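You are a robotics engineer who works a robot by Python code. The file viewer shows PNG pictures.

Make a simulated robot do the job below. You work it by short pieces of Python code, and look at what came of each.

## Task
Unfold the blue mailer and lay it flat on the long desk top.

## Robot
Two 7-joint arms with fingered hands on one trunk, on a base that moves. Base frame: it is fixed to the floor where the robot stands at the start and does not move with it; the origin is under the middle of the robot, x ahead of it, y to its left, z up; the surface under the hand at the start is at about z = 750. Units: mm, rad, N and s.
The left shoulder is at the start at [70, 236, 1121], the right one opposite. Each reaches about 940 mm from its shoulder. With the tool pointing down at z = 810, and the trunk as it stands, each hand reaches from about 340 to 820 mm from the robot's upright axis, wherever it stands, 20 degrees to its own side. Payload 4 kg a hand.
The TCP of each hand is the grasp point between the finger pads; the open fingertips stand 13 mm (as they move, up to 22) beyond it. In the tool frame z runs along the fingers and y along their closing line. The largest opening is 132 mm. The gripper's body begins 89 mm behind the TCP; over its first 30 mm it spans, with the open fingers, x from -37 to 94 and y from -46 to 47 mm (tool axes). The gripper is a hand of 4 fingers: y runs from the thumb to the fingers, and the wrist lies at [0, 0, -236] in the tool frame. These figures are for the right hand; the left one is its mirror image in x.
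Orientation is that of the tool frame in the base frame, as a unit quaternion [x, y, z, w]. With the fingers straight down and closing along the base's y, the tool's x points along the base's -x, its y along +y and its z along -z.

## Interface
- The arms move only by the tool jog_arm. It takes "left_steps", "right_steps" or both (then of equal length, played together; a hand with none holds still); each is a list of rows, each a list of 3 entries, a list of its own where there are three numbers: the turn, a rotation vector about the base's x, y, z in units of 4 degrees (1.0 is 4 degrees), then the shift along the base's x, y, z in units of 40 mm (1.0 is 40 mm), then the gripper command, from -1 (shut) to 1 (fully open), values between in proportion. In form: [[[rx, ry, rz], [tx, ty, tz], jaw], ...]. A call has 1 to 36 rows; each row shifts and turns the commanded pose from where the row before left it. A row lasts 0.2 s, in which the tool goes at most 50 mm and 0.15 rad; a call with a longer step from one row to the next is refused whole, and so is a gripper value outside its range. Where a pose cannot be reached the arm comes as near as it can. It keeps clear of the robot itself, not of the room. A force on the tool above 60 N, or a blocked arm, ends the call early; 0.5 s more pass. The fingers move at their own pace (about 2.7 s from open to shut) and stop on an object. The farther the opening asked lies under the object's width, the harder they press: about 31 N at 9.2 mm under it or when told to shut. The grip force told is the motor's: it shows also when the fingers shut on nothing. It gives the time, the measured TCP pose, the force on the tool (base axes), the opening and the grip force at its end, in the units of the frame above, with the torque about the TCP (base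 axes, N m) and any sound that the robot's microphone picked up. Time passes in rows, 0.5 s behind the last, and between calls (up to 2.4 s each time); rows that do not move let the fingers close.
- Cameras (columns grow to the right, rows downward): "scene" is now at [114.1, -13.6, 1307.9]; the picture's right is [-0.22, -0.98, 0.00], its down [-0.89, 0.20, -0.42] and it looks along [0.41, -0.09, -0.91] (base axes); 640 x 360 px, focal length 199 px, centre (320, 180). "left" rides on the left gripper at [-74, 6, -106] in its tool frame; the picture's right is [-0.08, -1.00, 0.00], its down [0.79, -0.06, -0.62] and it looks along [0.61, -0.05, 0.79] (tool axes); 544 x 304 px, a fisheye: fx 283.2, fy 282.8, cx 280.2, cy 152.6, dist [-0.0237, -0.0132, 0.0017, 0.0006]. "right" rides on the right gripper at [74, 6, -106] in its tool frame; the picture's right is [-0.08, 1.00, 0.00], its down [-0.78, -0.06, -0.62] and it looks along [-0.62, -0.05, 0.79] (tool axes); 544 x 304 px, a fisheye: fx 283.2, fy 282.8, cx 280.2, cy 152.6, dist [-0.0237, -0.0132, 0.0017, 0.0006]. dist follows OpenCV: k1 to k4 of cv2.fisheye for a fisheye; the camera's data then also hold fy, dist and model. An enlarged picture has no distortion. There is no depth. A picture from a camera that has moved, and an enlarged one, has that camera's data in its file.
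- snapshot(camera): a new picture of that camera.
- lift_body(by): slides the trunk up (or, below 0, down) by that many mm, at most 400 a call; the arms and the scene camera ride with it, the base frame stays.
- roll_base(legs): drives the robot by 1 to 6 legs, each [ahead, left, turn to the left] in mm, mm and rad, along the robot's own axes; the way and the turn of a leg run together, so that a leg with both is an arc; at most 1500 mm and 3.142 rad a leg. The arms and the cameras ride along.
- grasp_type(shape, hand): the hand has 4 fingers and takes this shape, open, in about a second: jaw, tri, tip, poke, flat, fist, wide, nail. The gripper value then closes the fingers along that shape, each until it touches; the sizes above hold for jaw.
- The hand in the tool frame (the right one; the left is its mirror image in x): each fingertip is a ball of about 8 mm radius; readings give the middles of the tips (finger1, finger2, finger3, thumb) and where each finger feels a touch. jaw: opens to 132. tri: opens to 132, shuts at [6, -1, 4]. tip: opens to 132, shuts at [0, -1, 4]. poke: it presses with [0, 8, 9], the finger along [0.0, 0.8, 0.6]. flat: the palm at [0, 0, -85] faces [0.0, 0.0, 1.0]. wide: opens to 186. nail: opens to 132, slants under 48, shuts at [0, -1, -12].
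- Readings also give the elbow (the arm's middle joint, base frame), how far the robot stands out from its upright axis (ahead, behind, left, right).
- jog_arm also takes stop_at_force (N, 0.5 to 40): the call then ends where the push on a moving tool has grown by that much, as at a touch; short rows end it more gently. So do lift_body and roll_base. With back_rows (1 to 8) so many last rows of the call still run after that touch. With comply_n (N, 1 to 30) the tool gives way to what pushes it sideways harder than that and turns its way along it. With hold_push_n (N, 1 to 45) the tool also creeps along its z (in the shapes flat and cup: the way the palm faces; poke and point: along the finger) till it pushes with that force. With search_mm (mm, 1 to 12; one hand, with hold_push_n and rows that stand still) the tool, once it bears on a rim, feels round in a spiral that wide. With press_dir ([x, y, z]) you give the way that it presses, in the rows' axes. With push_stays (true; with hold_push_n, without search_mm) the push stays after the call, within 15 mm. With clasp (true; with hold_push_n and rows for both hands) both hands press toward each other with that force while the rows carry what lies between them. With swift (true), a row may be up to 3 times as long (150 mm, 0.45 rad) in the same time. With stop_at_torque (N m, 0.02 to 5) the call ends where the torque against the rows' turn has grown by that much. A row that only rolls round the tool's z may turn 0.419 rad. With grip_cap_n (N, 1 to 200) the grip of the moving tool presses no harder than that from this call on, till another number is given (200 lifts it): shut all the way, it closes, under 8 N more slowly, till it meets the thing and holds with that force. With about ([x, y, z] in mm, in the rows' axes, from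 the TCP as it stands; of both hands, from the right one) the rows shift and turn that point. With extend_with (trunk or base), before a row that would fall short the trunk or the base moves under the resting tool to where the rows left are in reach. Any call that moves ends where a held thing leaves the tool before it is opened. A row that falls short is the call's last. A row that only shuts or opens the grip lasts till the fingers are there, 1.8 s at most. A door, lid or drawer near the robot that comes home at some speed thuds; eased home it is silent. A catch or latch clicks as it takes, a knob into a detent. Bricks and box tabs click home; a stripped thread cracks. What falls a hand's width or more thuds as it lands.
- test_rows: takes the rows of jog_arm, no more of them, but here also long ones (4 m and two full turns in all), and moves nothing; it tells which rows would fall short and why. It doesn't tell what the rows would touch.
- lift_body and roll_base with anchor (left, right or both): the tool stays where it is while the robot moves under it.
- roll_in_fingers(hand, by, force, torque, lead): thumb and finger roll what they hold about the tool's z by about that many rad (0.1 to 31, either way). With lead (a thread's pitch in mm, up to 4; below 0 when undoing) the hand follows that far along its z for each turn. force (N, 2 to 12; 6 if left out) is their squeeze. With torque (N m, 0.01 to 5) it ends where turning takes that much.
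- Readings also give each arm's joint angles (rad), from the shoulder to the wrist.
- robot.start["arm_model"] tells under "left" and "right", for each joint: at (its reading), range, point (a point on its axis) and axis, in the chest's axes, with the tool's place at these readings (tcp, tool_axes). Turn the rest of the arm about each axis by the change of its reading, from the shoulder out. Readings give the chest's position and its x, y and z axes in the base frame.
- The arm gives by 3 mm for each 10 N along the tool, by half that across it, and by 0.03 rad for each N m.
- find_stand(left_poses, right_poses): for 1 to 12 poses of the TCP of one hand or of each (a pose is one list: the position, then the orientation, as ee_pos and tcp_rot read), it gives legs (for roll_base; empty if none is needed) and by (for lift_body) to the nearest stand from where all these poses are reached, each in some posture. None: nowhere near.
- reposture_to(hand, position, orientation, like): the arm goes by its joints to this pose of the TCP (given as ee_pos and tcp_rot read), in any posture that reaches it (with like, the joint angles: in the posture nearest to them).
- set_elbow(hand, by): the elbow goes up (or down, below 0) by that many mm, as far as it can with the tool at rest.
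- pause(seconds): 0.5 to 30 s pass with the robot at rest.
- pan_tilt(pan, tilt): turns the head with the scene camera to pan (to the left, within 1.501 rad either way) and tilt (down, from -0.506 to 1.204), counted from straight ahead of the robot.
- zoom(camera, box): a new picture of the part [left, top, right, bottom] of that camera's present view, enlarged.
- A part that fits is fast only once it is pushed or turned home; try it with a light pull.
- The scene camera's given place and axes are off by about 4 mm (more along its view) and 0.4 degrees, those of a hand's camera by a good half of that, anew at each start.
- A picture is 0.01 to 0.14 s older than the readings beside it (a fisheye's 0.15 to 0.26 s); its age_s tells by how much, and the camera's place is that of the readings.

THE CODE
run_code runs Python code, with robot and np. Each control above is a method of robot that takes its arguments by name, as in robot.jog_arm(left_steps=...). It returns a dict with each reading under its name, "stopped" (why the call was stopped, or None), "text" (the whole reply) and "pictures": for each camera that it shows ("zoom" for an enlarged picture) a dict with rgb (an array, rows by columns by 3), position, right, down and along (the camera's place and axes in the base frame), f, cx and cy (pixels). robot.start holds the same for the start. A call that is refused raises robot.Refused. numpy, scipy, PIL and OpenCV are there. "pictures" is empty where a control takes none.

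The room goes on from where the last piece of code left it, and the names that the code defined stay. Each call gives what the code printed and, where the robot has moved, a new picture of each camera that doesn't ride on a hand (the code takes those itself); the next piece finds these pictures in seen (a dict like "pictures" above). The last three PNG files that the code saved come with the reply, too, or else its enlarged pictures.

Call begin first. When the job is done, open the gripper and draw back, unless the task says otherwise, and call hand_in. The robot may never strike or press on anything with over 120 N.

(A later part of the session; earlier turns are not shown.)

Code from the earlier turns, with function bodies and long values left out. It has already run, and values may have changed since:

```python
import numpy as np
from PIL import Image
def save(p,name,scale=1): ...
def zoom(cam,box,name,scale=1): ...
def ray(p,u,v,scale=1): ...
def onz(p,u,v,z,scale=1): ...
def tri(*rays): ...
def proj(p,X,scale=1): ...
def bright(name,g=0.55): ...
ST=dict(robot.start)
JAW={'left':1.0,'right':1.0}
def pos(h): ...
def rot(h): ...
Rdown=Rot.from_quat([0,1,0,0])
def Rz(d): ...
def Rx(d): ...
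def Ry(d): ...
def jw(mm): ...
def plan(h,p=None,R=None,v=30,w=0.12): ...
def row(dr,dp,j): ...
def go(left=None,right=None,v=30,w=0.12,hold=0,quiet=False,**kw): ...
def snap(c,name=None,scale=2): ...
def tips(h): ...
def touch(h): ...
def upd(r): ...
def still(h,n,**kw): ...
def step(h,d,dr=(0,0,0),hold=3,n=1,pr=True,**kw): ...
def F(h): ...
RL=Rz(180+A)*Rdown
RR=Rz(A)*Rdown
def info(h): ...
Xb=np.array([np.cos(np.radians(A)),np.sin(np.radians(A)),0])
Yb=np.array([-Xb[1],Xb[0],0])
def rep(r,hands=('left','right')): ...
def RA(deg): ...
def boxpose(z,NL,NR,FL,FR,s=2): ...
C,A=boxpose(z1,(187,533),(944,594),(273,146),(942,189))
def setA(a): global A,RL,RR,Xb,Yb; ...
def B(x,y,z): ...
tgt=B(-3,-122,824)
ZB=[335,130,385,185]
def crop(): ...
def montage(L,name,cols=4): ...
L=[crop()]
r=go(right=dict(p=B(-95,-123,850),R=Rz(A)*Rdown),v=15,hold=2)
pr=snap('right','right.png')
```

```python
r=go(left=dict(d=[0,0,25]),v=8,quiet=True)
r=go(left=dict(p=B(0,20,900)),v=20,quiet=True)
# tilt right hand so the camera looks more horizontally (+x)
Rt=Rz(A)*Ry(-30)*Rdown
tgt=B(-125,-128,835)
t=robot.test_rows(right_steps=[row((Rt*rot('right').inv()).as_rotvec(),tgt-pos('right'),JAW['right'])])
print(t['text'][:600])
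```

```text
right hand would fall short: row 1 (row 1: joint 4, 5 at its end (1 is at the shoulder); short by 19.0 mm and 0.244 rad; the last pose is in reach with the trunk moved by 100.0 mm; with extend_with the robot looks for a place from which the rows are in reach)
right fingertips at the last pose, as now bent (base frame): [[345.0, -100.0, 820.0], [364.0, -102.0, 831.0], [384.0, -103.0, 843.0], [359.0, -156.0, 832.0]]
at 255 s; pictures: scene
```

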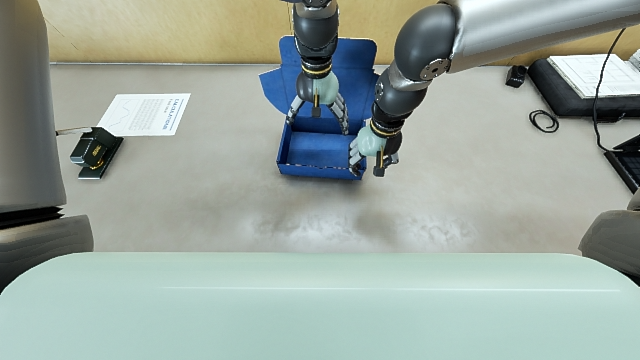

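```python
z1=zoom('right',[260,90,320,150],'z1.png',2); bright('z1.png',0.7)
r=go(right=dict(p=[420,-300,920],R=RR),v=25,quiet=True)
r=go(left=dict(p=B(-12,-15,860),R=Rz(90+A)*Rdown),v=20,hold=2,quiet=True)
a=zoom('left',[175,135,265,225],'z2.png',2); bright('z2.png',0.6)
a=zoom('left',[280,130,400,250],'z3.png',2); bright('z3.png',0.6)
```

```text
at 261 s; pictures: scene, z1.png, z2.png, z3.png
```

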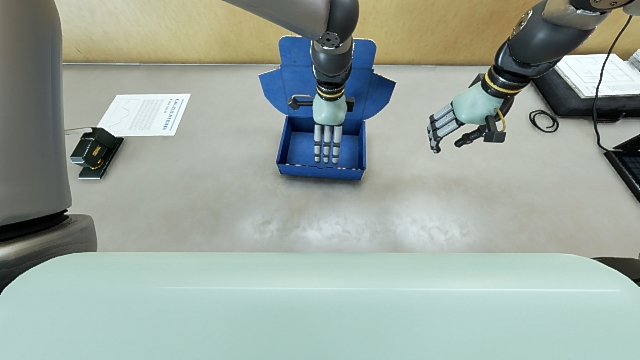

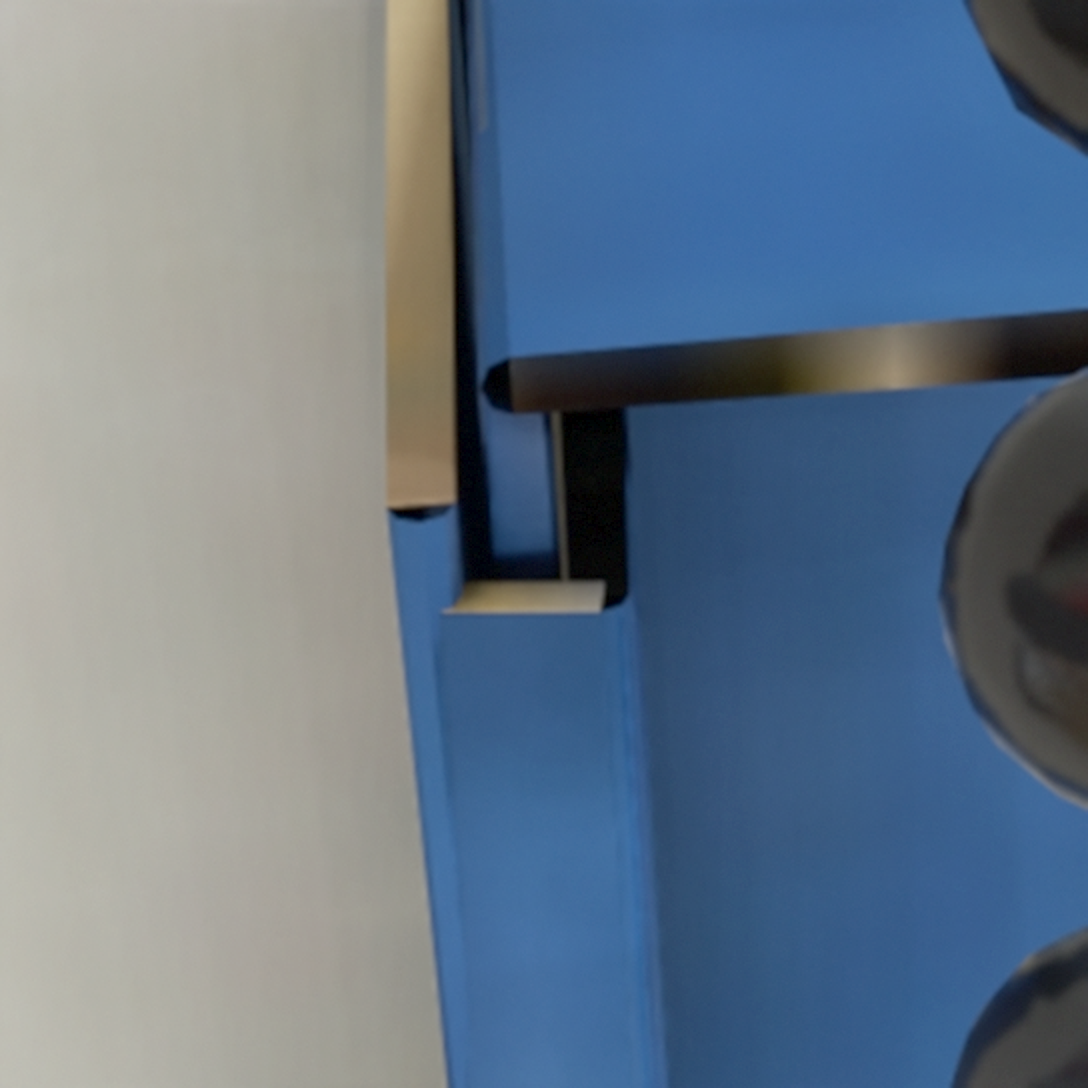

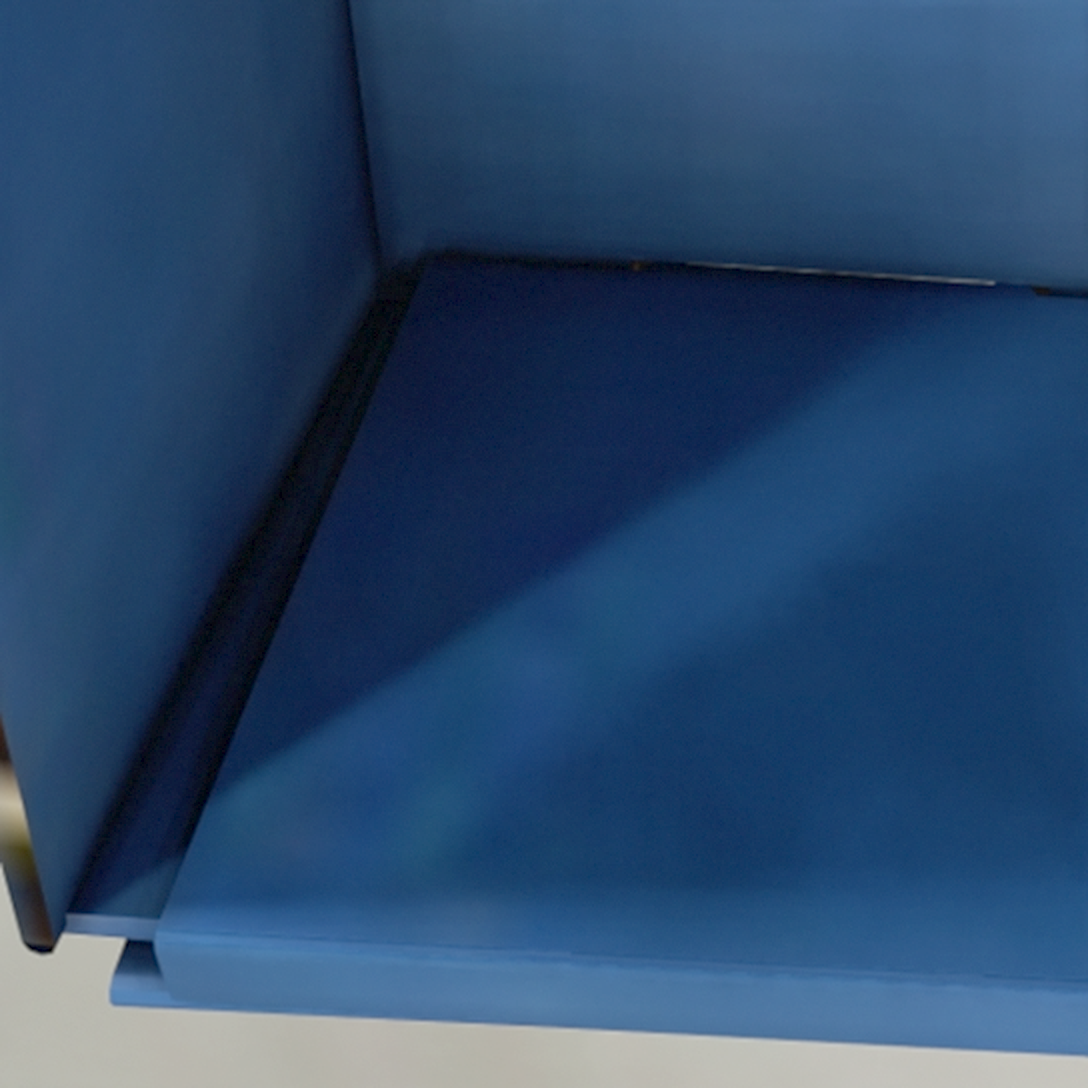

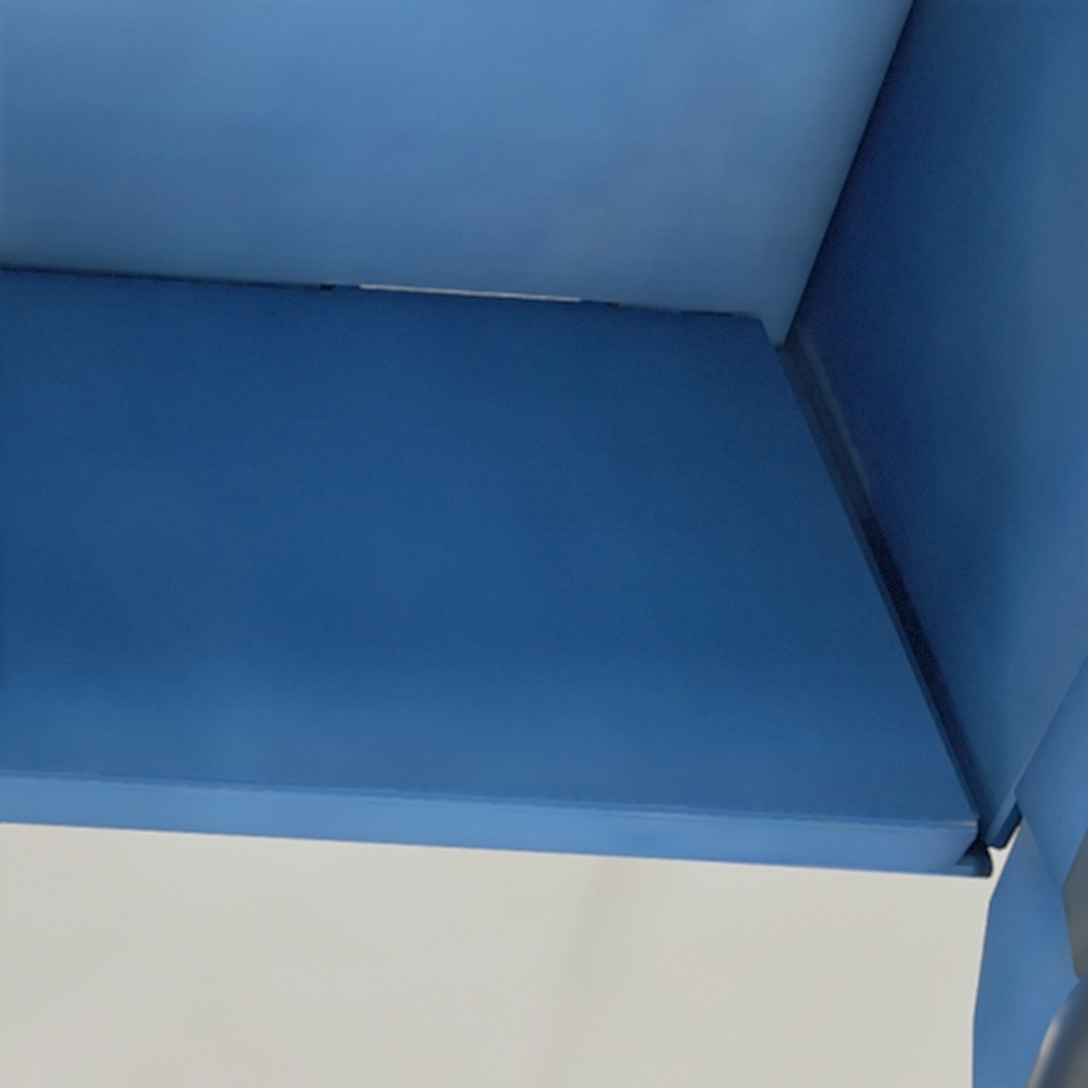

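```python
r=go(left=dict(p=B(-3,8,880),R=RL),v=20,quiet=True)
z1=zoom('scene',[260,100,400,185],'z1.png',2)
r=go(left=dict(p=B(-3,8,772)),right=dict(p=B(-3,-124,880),R=RA(4)*RR,j=jw(36)),v=15,quiet=True)
r=go(left=dict(d=[0,0,-12]),v=2,stop_at_force=3,quiet=True)
r=still('left',10,hold_push_n=34,push_stays=True);rep(r,['left'])
tgt=B(-3,-122,822)
r=go(right=dict(p=tgt+[0,0,6]),v=12,hold=2,quiet=True)
r=go(right=dict(p=tgt),v=3,hold=2)
r=go(right=dict(j=-1),hold=4)
info('right')
L=[crop()]
def liftroll(n,Fz=-16,Fy=-3,roll=3,dmax=2.5):
    for i in range(n):
        T=tips('right'); piv=(T[1]+T[3])/2; f=F('right')
        dz=np.clip((f[2]-Fz)*0.35,-1,dmax); dy=np.clip((f@Yb-Fy)*0.3,-1.5,1.5)
        r=step('right',Yb*dy+[0,0,dz],dr=Xb*roll,hold=2,about=(piv-pos('right')).tolist()); info('right')
        L.append(crop())
        if r['stopped'] or abs(ST['right_moment'][0])>0.9: break
    return r
r=liftroll(7)
montage(L,'m.png')
```

```text
left p [494.4  -1.8 763.4] F [-3.8  3.6 29.2] M [-0.27, 0.08, -0.03] w 131.6 g 0.0 y [-0.09, -1.0, 0.01] z [-0.0, -0.01, -1.0] t [[-23.0, 76.5, 11.5], [-0.1, 77.3, 11.4], [23.6, 77.2, 11.6], [0.3, -77.2, 10.1]]
right p [ 480.3 -130.1  822. ] F [-0.4 -0.4  0.5] M [0.0, -0.01, 0.0] w 34.8 g 0.0 y [0.09, 0.99, 0.07] z [0.01, 0.07, -1.0] t None
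right p [ 480.5 -130.5  820.5] F [ 0.2 -0.   0. ] M [0.07, -0.05, 0.06] w 6.3 g 30.5 y [0.08, 0.99, 0.07] z [0.01, 0.07, -1.0] t [[23.6, 5.6, 3.2], [0.3, 5.8, 5.3], [-23.6, 5.5, 3.6], [-0.4, -3.6, 3.3]]
  M [0.07, -0.05, 0.06] w 6.3 g 30.5 tips [[480.4, -118.8, 816.3], [479.8, -140.2, 816.5]]
[ 480.7 -130.7  820.8] F [-2.  -0.8 -6.4] other [-3.6  4.9 34.1] t [[23.1, 6.1, 3.2], [0.6, 6.1, 3.6], [-23.4, 5.8, 3.9], [-0.3, -3.7, 3.0]]  []
  M [-0.1, -0.01, 0.0] w 6.1 g 31.2 tips [[480.6, -118.8, 817.1], [480.0, -140.2, 816.4]]
[ 481.7 -130.9  821.6] F [ -1.   -2.1 -11.9] other [-2.4  4.7 32.8] t [[22.8, 5.9, 4.5], [-0.1, 5.8, 3.8], [-23.3, 6.0, 4.7], [-0.3, -4.2, 4.4]]  []
  M [-0.08, -0.02, 0.04] w 5.8 g 31.3 tips [[482.2, -118.3, 818.9], [481.0, -140.2, 816.7]]
[ 483.5 -131.4  821.9] F [ -0.6  -2.4 -16.1] other [-2.5  4.4 35.2] t [[22.8, 5.5, 3.6], [0.3, 6.1, 4.2], [-22.9, 7.1, 4.1], [0.2, -4.5, 3.7]]  []
  M [-0.16, -0.04, 0.0] w 5.4 g 31.5 tips [[484.6, -117.9, 818.0], [482.9, -140.4, 816.5]]
[ 483.6 -131.5  821.6] F [ -0.6  -3.8 -16.2] other [-1.4  5.6 35.5] t [[22.7, 6.9, 4.6], [0.4, 6.4, 4.2], [-22.4, 7.5, 4.6], [0.5, -4.0, 4.3]]  []
  M [-0.16, 0.02, 0.03] w 5.3 g 30.4 tips [[484.7, -117.8, 818.3], [483.0, -140.3, 815.8]]
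[ 481.3 -132.6  821.5] F [ -0.6  -3.1 -15.2] other [-2.3  5.  35.2] t [[23.0, 7.1, 2.9], [-1.3, 7.3, 3.9], [-22.9, 6.9, 4.0], [-0.2, -3.2, 3.9]]  []
  M [-0.21, 0.04, 0.0] w 5.3 g 30.7 tips [[482.5, -118.7, 819.0], [480.6, -140.9, 816.9]]
[ 481.5 -132.9  821.3] F [ -1.5  -4.  -14.5] other [-1.3  5.5 35.3] t [[23.2, 6.7, 3.7], [0.9, 7.0, 3.6], [-22.6, 7.1, 4.3], [0.2, -3.3, 4.4]]  []
  M [-0.28, -0.01, -0.02] w 5.4 g 30.6 tips [[482.7, -118.9, 819.4], [480.8, -141.0, 816.3]]
[ 482.4 -132.9  821.6] F [ -1.   -3.4 -16.4] other [-1.4  5.3 35.6] t [[23.1, 6.9, 2.9], [0.3, 6.8, 4.1], [-22.9, 7.7, 4.5], [-0.5, -3.2, 5.1]]  []
  M [-0.3, 0.04, 0.01] w 5.4 g 31.0 tips [[483.6, -118.9, 820.5], [481.7, -140.8, 816.2]]
at 285 s; pictures: scene, z1.png, m.png
```

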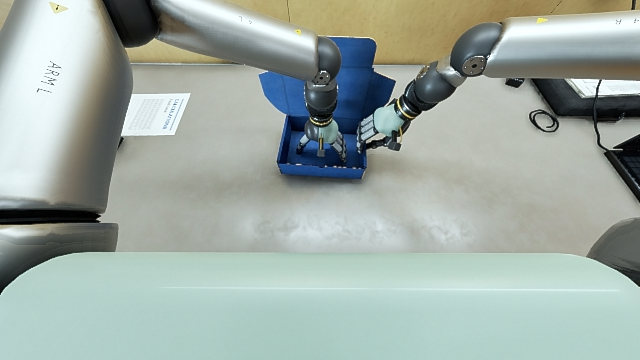

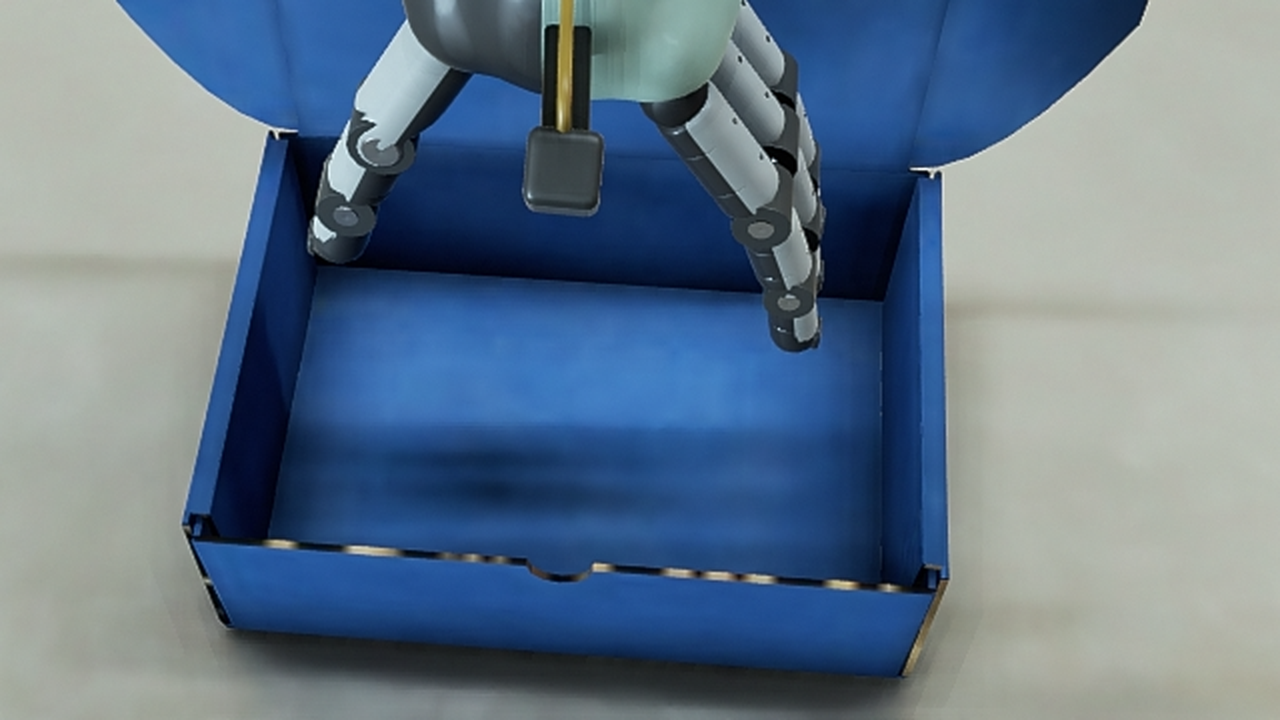

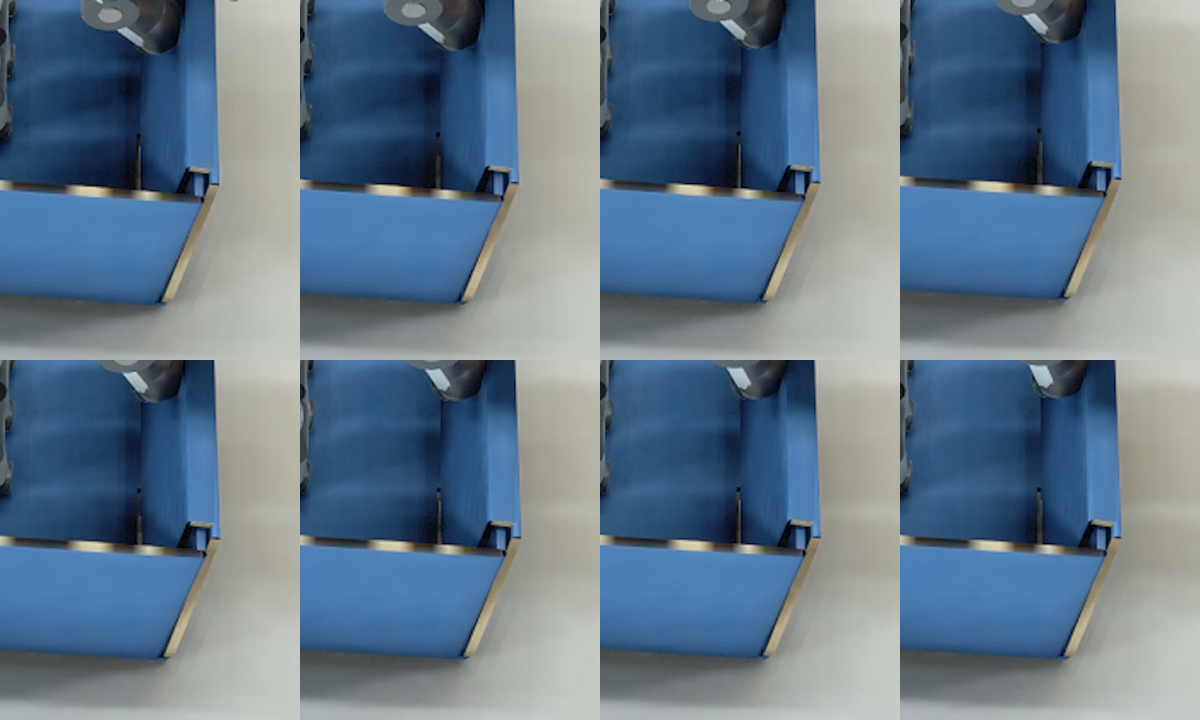

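```python
r=still('left',8,hold_push_n=44,push_stays=True);rep(r)
L=[crop()]
r=liftroll(3,Fz=-26,Fy=-5,roll=1)
r=liftroll(4,Fz=-27,Fy=-5,roll=2.5)
montage(L,'m.png')
z1=zoom('scene',[345,155,375,185],'z1.png',2)
```

```text
left p [494.3  -1.5 765.1] F [-2.4  5.4 43. ] M [-0.16, 0.13, 0.08] w 131.1 g 0.2 y [-0.08, -1.0, 0.01] z [-0.0, -0.01, -1.0] t [[-23.5, 77.2, 10.7], [-0.1, 78.4, 10.3], [23.0, 74.6, 10.9], [0.1, -76.5, 10.7]]
right p [ 482.4 -132.9  821.6] F [ -0.   -3.2 -17. ] M [-0.33, 0.03, 0.01] w 5.3 g 30.8 y [0.08, 0.91, 0.41] z [0.04, 0.41, -0.91] t [[22.9, 7.7, 2.9], [-0.2, 7.0, 4.3], [-22.5, 7.9, 4.5], [-0.1, -3.5, 4.6]]
[ 482.7 -131.6  822.5] F [  0.6  -3.4 -18.6] other [-3.   6.4 44. ] t [[22.9, 7.0, 3.5], [0.1, 6.7, 3.2], [-23.5, 6.9, 4.2], [-0.3, -3.8, 5.6]]  []
  M [-0.19, -0.04, 0.02] w 5.2 g 30.6 tips [[482.9, -119.1, 822.2], [482.2, -139.0, 815.1]]
[ 483.2 -131.4  823.4] F [  0.9  -3.2 -21.7] other [-3.5  6.9 45.1] t [[22.7, 5.5, 3.2], [0.1, 6.0, 2.4], [-23.5, 5.8, 2.8], [0.1, -4.3, 5.9]]  []
  M [-0.25, -0.01, 0.02] w 5.0 g 30.6 tips [[483.4, -118.8, 823.3], [482.6, -138.7, 815.9]]
[ 483.1 -131.8  826. ] F [  1.3  -3.7 -24.3] other [-3.8  7.2 45.6] t [[23.7, 5.5, 2.4], [0.1, 6.3, 3.6], [-22.8, 6.3, 2.8], [0.5, -5.1, 6.2]]  []
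  M [-0.3, 0.02, -0.04] w 5.0 g 31.1 tips [[483.3, -119.2, 826.1], [481.9, -140.3, 818.5]]
[ 483.3 -130.5  827. ] F [  1.1  -3.6 -24.2] other [-3.4  6.5 45.4] t [[22.8, 6.4, 3.7], [0.0, 7.2, 3.8], [-23.9, 6.0, 4.1], [-0.4, -5.9, 5.7]]  []
  M [-0.27, 0.01, 0.02] w 5.5 g 31.0 tips [[483.5, -118.0, 827.6], [482.2, -138.7, 819.1]]
[ 483.1 -133.6  837.2] F [ -1.  -11.8  -1.1] other [-0.8  5.2 42. ] t [[19.0, 1.7, 10.9], None, [-27.8, 2.2, 10.3], [0.3, -5.5, 9.9]]  []
  M [-0.2, 0.04, 0.02] w 4.1 g 8.4 tips [[482.9, -127.4, 837.9], [483.0, -138.6, 833.2]]
[ 485.9 -131.6  842.1] F [-1.1 -2.6 -0.1] other [-1.4  4.  43.6] t [None, None, None, [5.0, -10.5, 13.6]] stopped in row 1 (right hand): the held thing left the tool; the commanded pose is now the measured one []
  M [-0.06, 0.01, 0.02] w 4.9 g 5.5 tips [[486.3, -121.3, 843.8], [485.5, -138.7, 833.8]]
at 293 s; pictures: scene, m.png, z1.png
```

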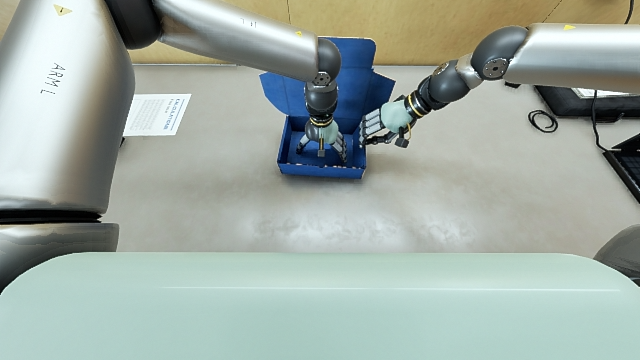

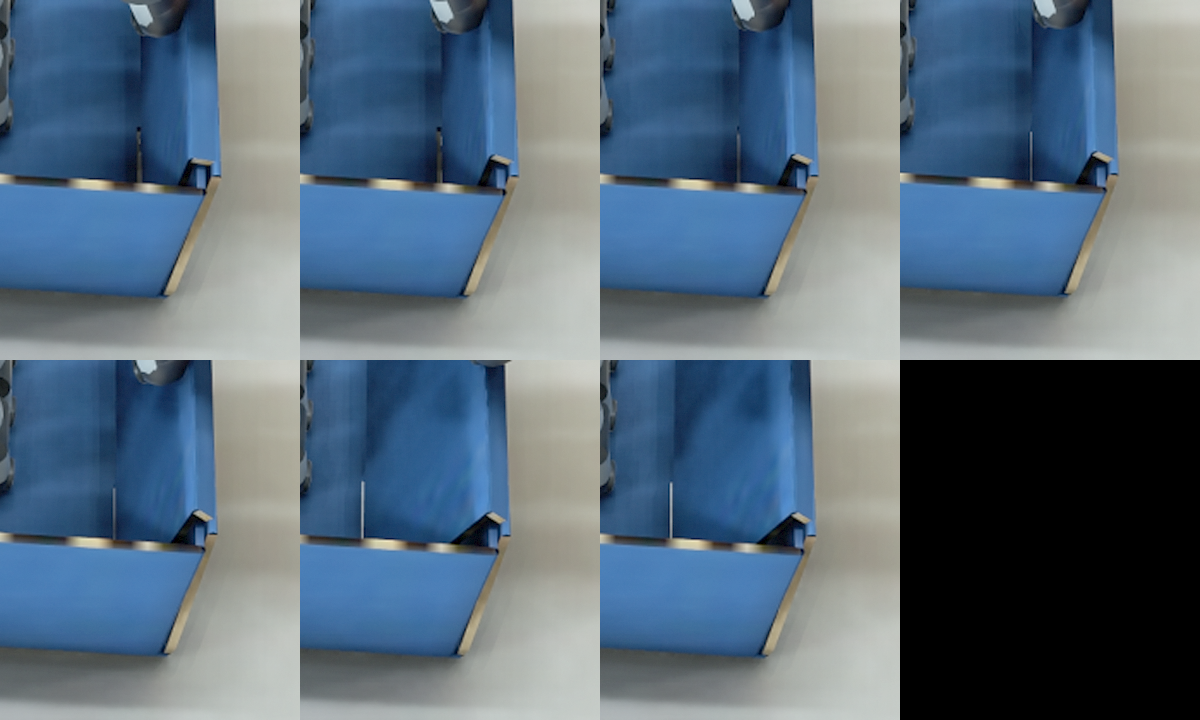

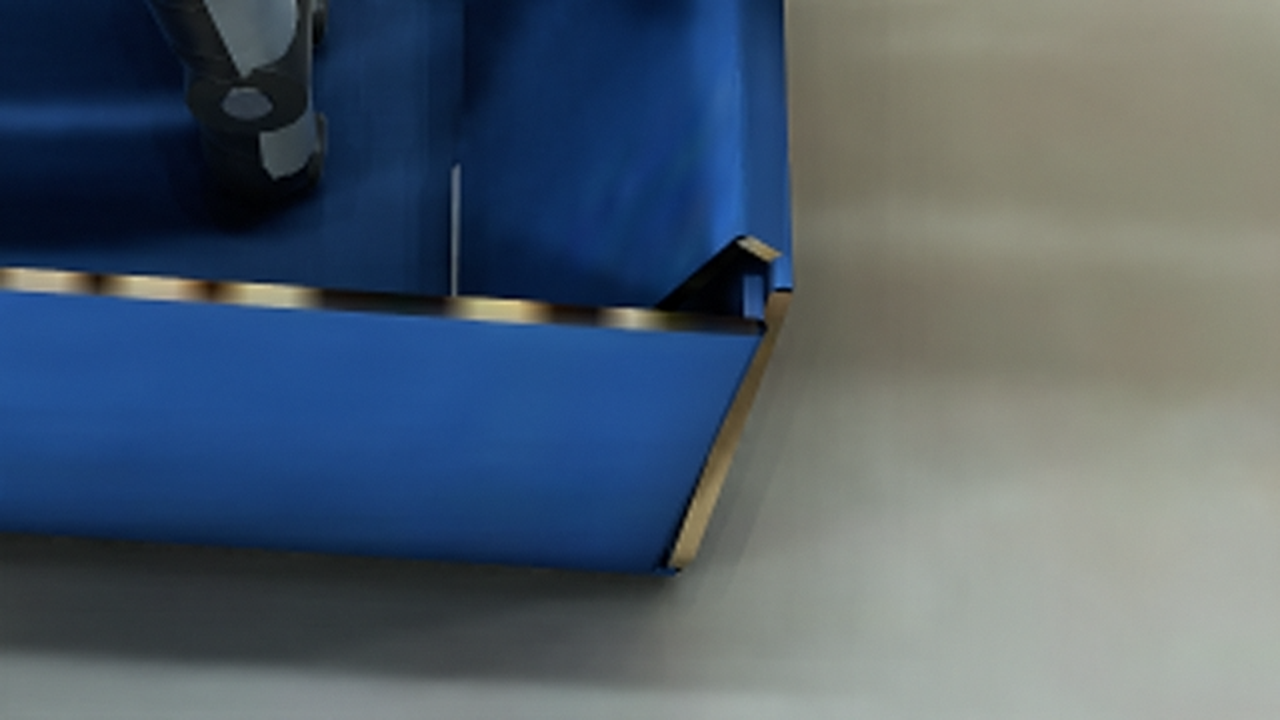

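```python
r=go(right=dict(d=[0,-10,25],j=jw(36)),v=10,quiet=True)
r=go(left=dict(d=[0,0,30]),v=8,quiet=True)
r=go(left=dict(p=B(-3,8,890)),right=dict(p=B(-3,-220,900),R=RR,j=1),v=20,quiet=True)
r=go(left=dict(p=B(-3,220,900),j=jw(36)),v=20,hold=2,quiet=True)
z1=zoom('scene',[260,100,400,185],'z1.png',2)
```

```text
at 302 s; pictures: scene, z1.png
```

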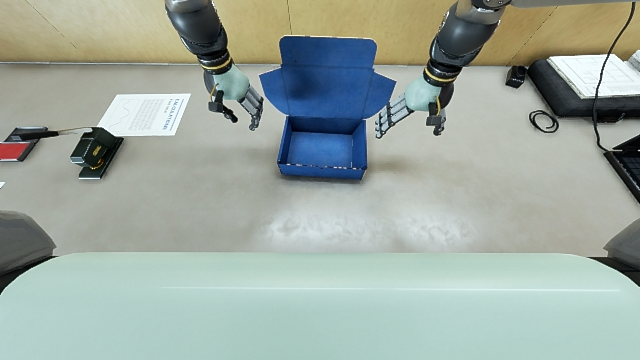

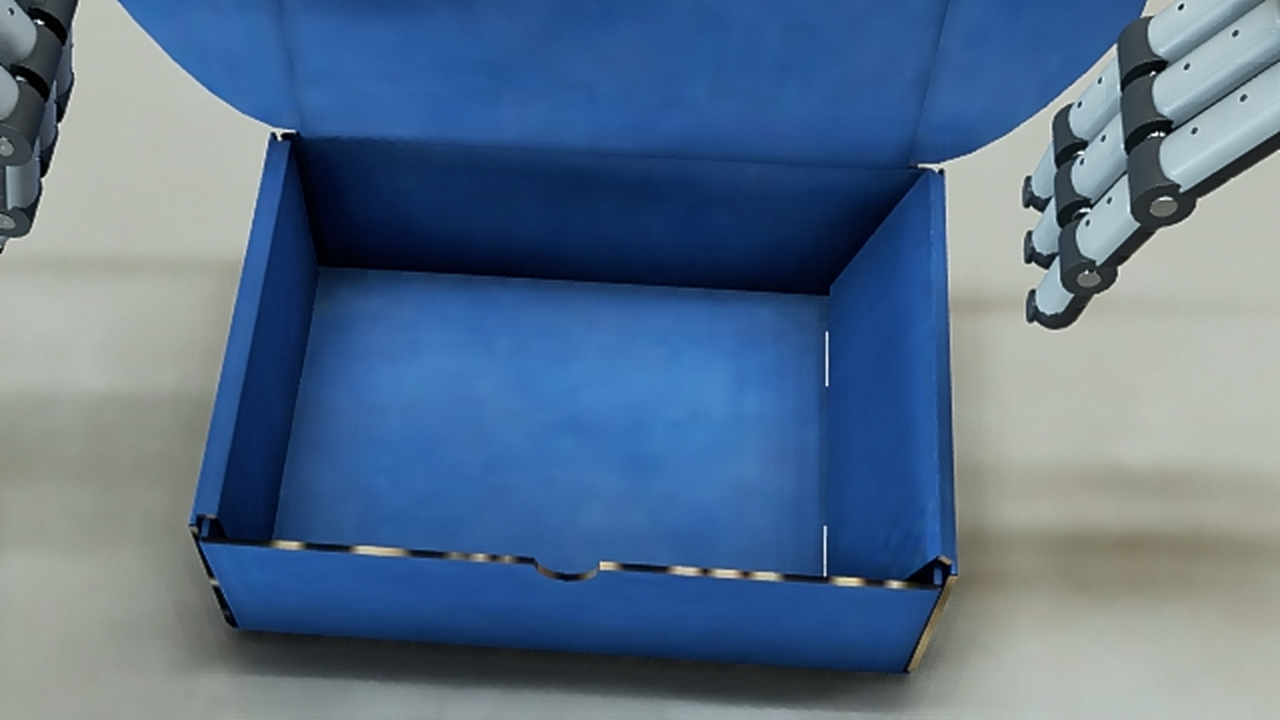

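```python
C,a_=boxpose(z1,(191,526),(957,575),(271,135),(944,170)); setA(a_)
r=go(right=dict(p=B(-3,10,890),R=RR,j=jw(116)),v=20,hold=2,quiet=True)
r=go(right=dict(p=B(-3,10,773)),left=dict(p=B(-3,123,880),R=RA(-4)*RL),v=15,quiet=True)
r=go(right=dict(d=[0,0,-12]),v=2,stop_at_force=3,quiet=True)
r=still('right',10,hold_push_n=40,push_stays=True);rep(r,['right'])
r=go(left=dict(p=B(-3,123,850)),v=12,hold=2)
pl=snap('left','left.png')
```

```text
[array([420.3, 123.5, 825. ]), array([ 401.6, -133.3,  825. ]), array([596.9, 110.1, 825. ]), array([ 579.5, -147.2,  825. ])] [499.6 -11.7 825. ] -4.014096971255184
right p [499.2  -2.  764.8] F [-2.2 -3.1 33.3] M [0.01, 0.09, 0.04] w 115.2 g 0.1 y [0.07, 1.0, 0.01] z [0.0, 0.01, -1.0] t [[23.3, 70.9, 12.6], [1.1, 71.3, 13.4], None, [1.1, -74.3, 11.1]]
left p [505.5 110.  848.7] F [ 0.1 -0.   0.1] M [0.02, -0.01, -0.01] w 36.5 g 0.1 y [-0.07, -0.99, 0.07] z [-0.0, -0.07, -1.0] t None
at 314 s; pictures: scene, left.png
```

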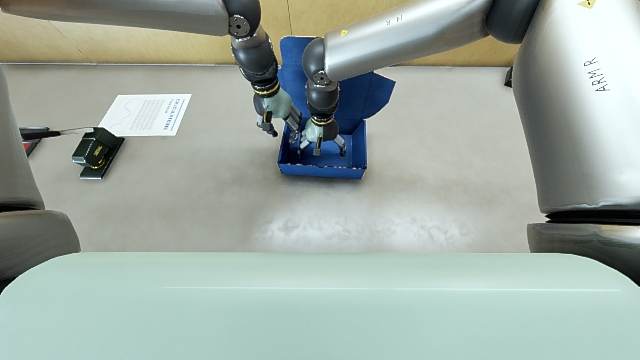

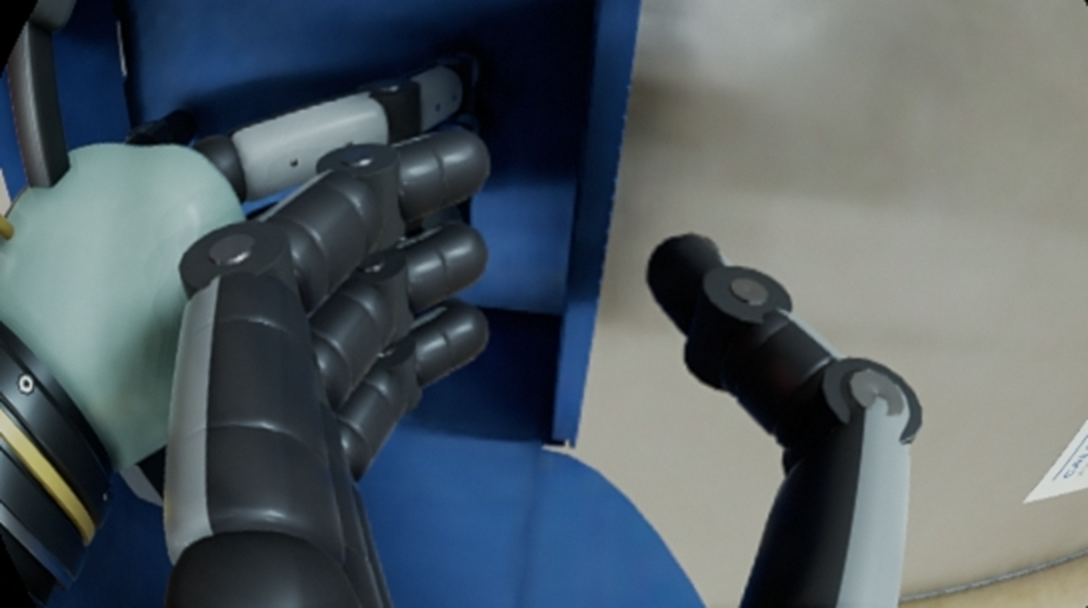

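```python
w=(onz(pl,612,50,825,2)+onz(pl,582,300,825,2))/2; print(w,(w-C)@Yb)
tgt=B(-3,(w-C)@Yb,822)
r=go(left=dict(p=tgt+[0,0,6]),v=12,hold=2,quiet=True)
r=go(left=dict(p=tgt),v=3,hold=2)
r=go(left=dict(j=-1),hold=4,grip_cap_n=200)
info('left')
def crop():
    z=robot.zoom(camera='scene',box=[270,143,300,178])['pictures']['zoom']['rgb']
    im=(255*(z/255.)**0.6).astype(np.uint8)
    return im[:,170:470]
L=[crop()]
def liftrollL(n,Fz=-16,Fy=3,roll=3,dmax=2.5):
    for i in range(n):
        T=tips('left'); piv=(T[1]+T[3])/2; f=F('left')
        dz=np.clip((f[2]-Fz)*0.35,-1,dmax); dy=np.clip((f@Yb-Fy)*0.3,-1.5,1.5)
        r=step('left',Yb*dy+[0,0,dz],dr=-Xb*roll,hold=2,about=(piv-pos('left')).tolist()); info('left')
        L.append(crop())
        if r['stopped'] or abs(ST['left_moment'][0])>0.9 or (f[2]<-12 and F('left')[2]>-6): break
    return r
r=liftrollL(7,Fz=-17,Fy=4)
montage(L,'m.png')
```

```text
[495.7 118.2 825. ] 129.3185205987934
left p [504.3 116.  822.2] F [-0.  -0.2 -0.4] M [0.01, 0.01, 0.02] w 36.5 g 0.1 y [-0.07, -0.99, 0.07] z [-0.0, -0.07, -1.0] t None
left p [504.4 116.1 821.8] F [ 0.1 -0.3  0.1] M [-0.01, 0.06, 0.06] w 5.6 g 30.8 y [-0.07, -0.99, 0.07] z [-0.0, -0.07, -1.0] t [[-23.3, 5.7, 4.7], [0.0, 6.3, 5.1], [22.9, 6.5, 4.5], [-0.2, -3.5, 2.7]]
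  M [-0.01, 0.06, 0.06] w 5.6 g 30.8 tips [[503.7, 105.1, 817.4], [505.4, 125.8, 818.2]]
[504.5 116.2 822.2] F [-0.5  1.2 -7.2] other [-3.1 -5.1 40.8] t [[-23.6, 4.7, 4.0], [0.2, 5.2, 4.3], [23.2, 5.8, 3.9], [-0.3, -4.1, 4.7]]  []
  M [0.1, 0.02, -0.03] w 5.4 g 31.0 tips [[503.8, 105.0, 818.3], [505.5, 125.7, 818.1]]
[504.4 116.3 822.4] F [  0.8   3.2 -13.3] other [-5. -6. 42.] t [[-22.8, 4.6, 3.3], [-0.3, 6.3, 3.6], [23.0, 6.1, 4.3], [0.7, -4.1, 4.3]]  []
  M [0.16, 0.04, 0.01] w 5.5 g 31.6 tips [[503.7, 104.9, 819.1], [505.3, 125.6, 817.8]]
[504.2 116.3 821.9] F [  1.    3.9 -15. ] other [-3.6 -5.5 42.1] t [[-23.1, 6.6, 3.6], [0.0, 5.6, 4.0], [23.3, 5.6, 3.9], [-0.2, -3.9, 4.3]]  []
  M [0.17, 0.02, 0.04] w 5.2 g 31.2 tips [[503.1, 104.3, 818.8], [505.2, 125.4, 816.9]]
[504.2 116.2 822.3] F [  1.4   4.  -16.5] other [-3.6 -5.8 41.7] t [[-22.7, 5.7, 4.5], [-0.6, 6.2, 3.3], [23.6, 6.4, 2.7], [-0.4, -4.6, 4.8]]  []
  M [0.2, -0.03, 0.02] w 5.3 g 31.0 tips [[503.2, 104.1, 819.9], [505.1, 125.0, 816.8]]
[505.1 117.6 822.7] F [  1.8   4.2 -15.3] other [-3.5 -6.1 41.7] t [[-22.1, 6.0, 3.8], [0.3, 6.0, 3.1], [22.4, 6.2, 3.1], [0.0, -5.3, 5.0]]  []
  M [0.26, -0.08, 0.0] w 5.2 g 30.5 tips [[504.1, 105.3, 820.9], [505.9, 126.1, 816.8]]
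[505.1 117.9 823. ] F [  1.7   2.8 -17.7] other [-4.6 -6.6 41.8] t [[-23.0, 5.7, 3.9], [0.3, 6.8, 3.9], [23.6, 6.5, 3.1], [0.1, -4.2, 5.2]]  []
  M [0.32, -0.02, -0.02] w 4.9 g 31.0 tips [[504.0, 105.6, 821.8], [506.0, 126.1, 816.6]]
[504.8 117.8 824.4] F [  2.1   4.8 -14. ] other [-3.8 -6.1 41.9] t [[-22.3, 5.9, 3.0], [0.1, 5.8, 4.0], [23.0, 6.0, 3.2], [-0.3, -5.1, 6.7]]  []
  M [0.24, 0.0, 0.04] w 4.9 g 30.8 tips [[503.7, 105.4, 823.9], [505.5, 126.4, 817.5]]
at 325 s; pictures: scene, m.png
```

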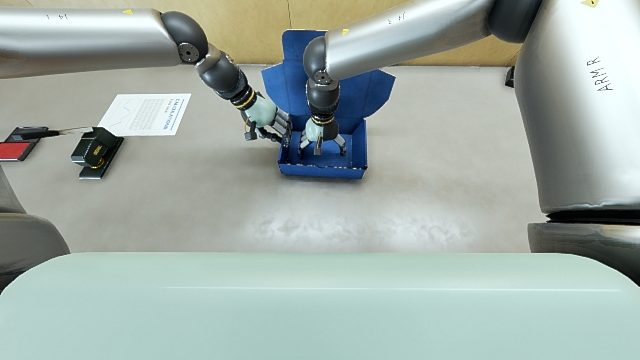

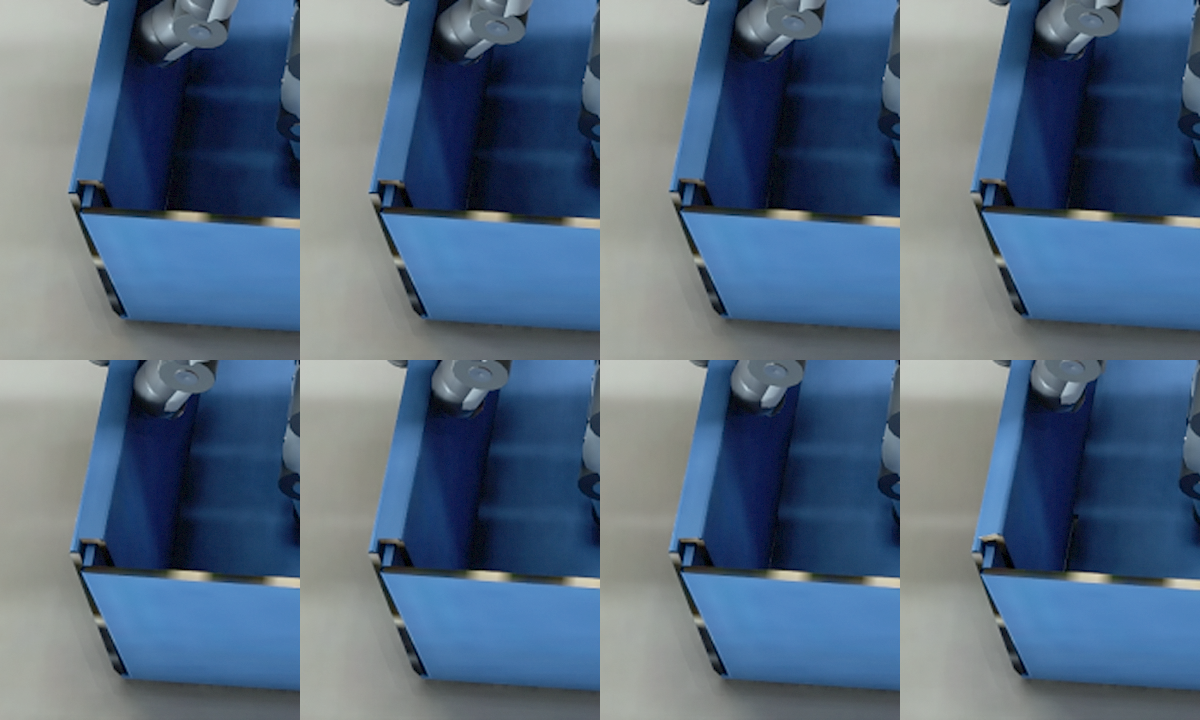

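```python
L=[crop()]
r=liftrollL(5,Fz=-22,Fy=4,roll=1.5,dmax=1.5)
montage(L,'m.png')
```

```text
[504.9 117.9 824.8] F [  1.2   2.5 -17.8] other [-3.7 -5.5 41.9] t [[-23.4, 6.1, 2.7], [0.2, 6.7, 3.6], [23.3, 5.6, 2.8], [0.3, -5.3, 6.5]]  []
  M [0.25, -0.03, 0.05] w 5.0 g 31.0 tips [[503.8, 105.5, 824.7], [505.6, 126.3, 817.7]]
[504.3 118.1 824.6] F [  1.7   3.2 -19.9] other [-4.3 -6.  42.1] t [[-22.7, 5.3, 3.1], [0.1, 5.2, 4.3], [23.0, 6.2, 2.7], [0.7, -5.6, 5.7]]  []
  M [0.28, -0.02, 0.02] w 5.0 g 31.3 tips [[503.8, 106.1, 824.4], [505.0, 126.3, 817.2]]
[504.3 118.3 824.9] F [  2.1   3.1 -20.4] other [-4.5 -5.8 42. ] t [[-22.2, 4.9, 3.3], [-0.1, 5.0, 3.7], [23.3, 5.8, 2.8], [-0.2, -6.1, 6.5]]  []
  M [0.27, 0.0, 0.02] w 4.9 g 31.4 tips [[503.8, 106.3, 824.9], [505.0, 126.3, 817.3]]
[504.6 117.1 825.5] F [  1.9   4.6 -19.6] other [-4.4 -6.7 41.8] t [[-23.7, 5.7, 3.2], [0.0, 5.2, 4.1], [23.5, 5.8, 3.5], [0.3, -7.3, 5.7]]  []
  M [0.26, -0.01, 0.04] w 4.9 g 31.4 tips [[504.2, 105.1, 825.8], [504.7, 125.6, 816.4]]
[504.9 117.2 832.9] F [  1.7   4.7 -13.3] other [-3.2 -6.3 40.5] t [[-23.7, 2.0, 5.3], [-0.1, 1.9, 4.8], [23.4, 2.3, 3.7], [-0.3, -5.6, 6.7]]  []
  M [0.11, -0.01, 0.03] w 5.0 g 31.0 tips [[504.2, 108.4, 834.8], [505.0, 125.2, 824.8]]
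at 329 s; pictures: scene, m.png
```

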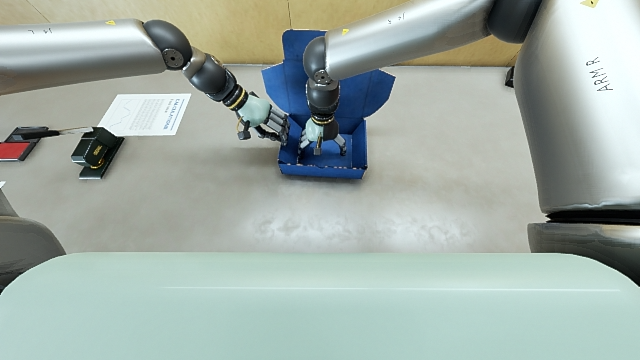

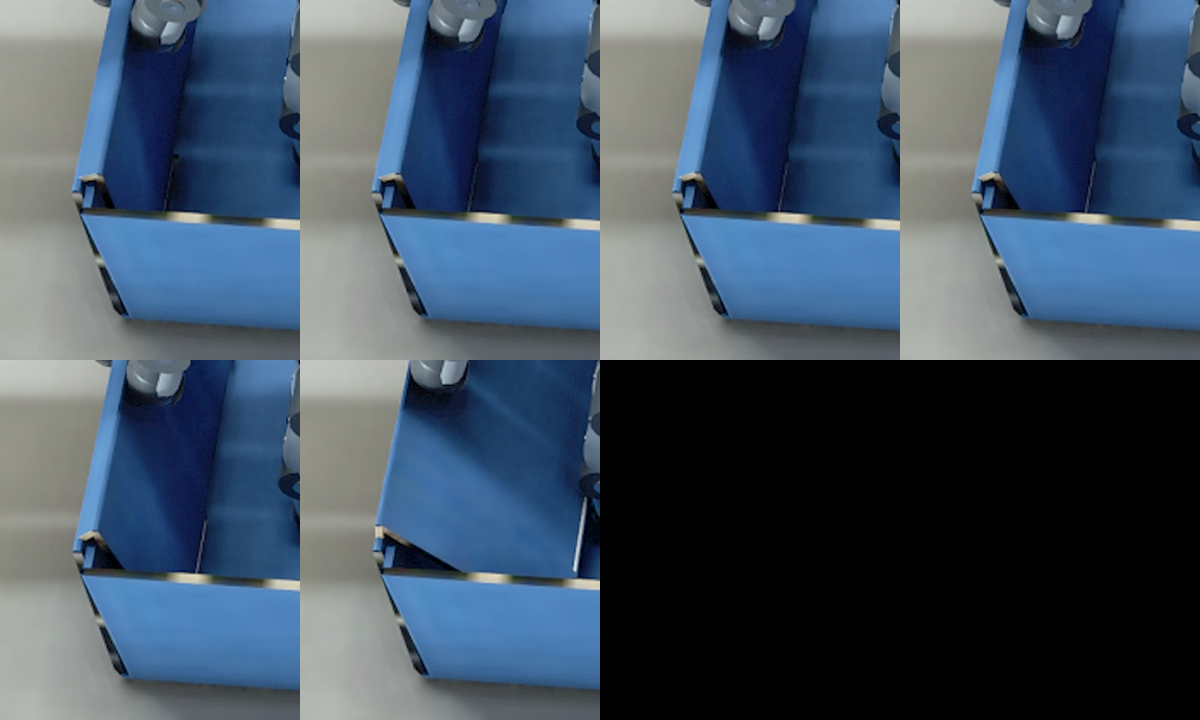

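```python
r=step('left',[0,0,-4],hold=2); 
r=go(left=dict(j=jw(40)),hold=4)
r=go(left=dict(d=[0,10,45]),v=12,quiet=True)
r=go(right=dict(d=[0,0,16]),v=5)
r=go(right=dict(d=[0,-8,5],j=jw(60)),v=5,hold=4)
r=go(right=dict(p=B(-10,0,890)),v=15,quiet=True)
r=go(left=dict(p=B(-30,250,920),R=RL),right=dict(p=B(-30,-250,920),R=RR),v=20,hold=2,quiet=True)
z1=zoom('scene',[240,20,420,190],'z1.png',2)
z2=zoom('scene',[260,100,400,185],'z2.png',2)
pl=snap('left','left.png')
```

```text
[505.2 117.4 832.7] F [-1.3  6.5 -3.7] other [-2.7 -6.  39.1] t [[-23.5, 1.6, 5.2], [0.4, 2.3, 5.7], [22.8, 2.0, 4.2], [0.1, -5.0, 6.0]]  []
left p [504.8 116.9 832.8] F [-0.8  1.7  0.2] M [0.02, 0.02, 0.01] w 39.4 g 0.2 y [-0.06, -0.84, 0.54] z [-0.04, -0.54, -0.84] t None
right p [498.4  -1.8 766.9] F [1.1 0.7 3. ] M [-0.16, 0.02, 0.02] w 114.9 g 0.0 y [0.06, 1.0, -0.0] z [-0.0, -0.0, -1.0] t [None, None, [-22.7, 71.9, -1.5], [-0.6, -70.0, 14.2]]
right p [497.3 -10.  770.3] F [-0.1 -0.1 -0.2] M [0.01, -0.03, 0.03] w 61.8 g 0.3 y [0.06, 1.0, 0.0] z [-0.0, 0.0, -1.0] t None
at 344 s; pictures: scene, z1.png, z2.png, left.png
```

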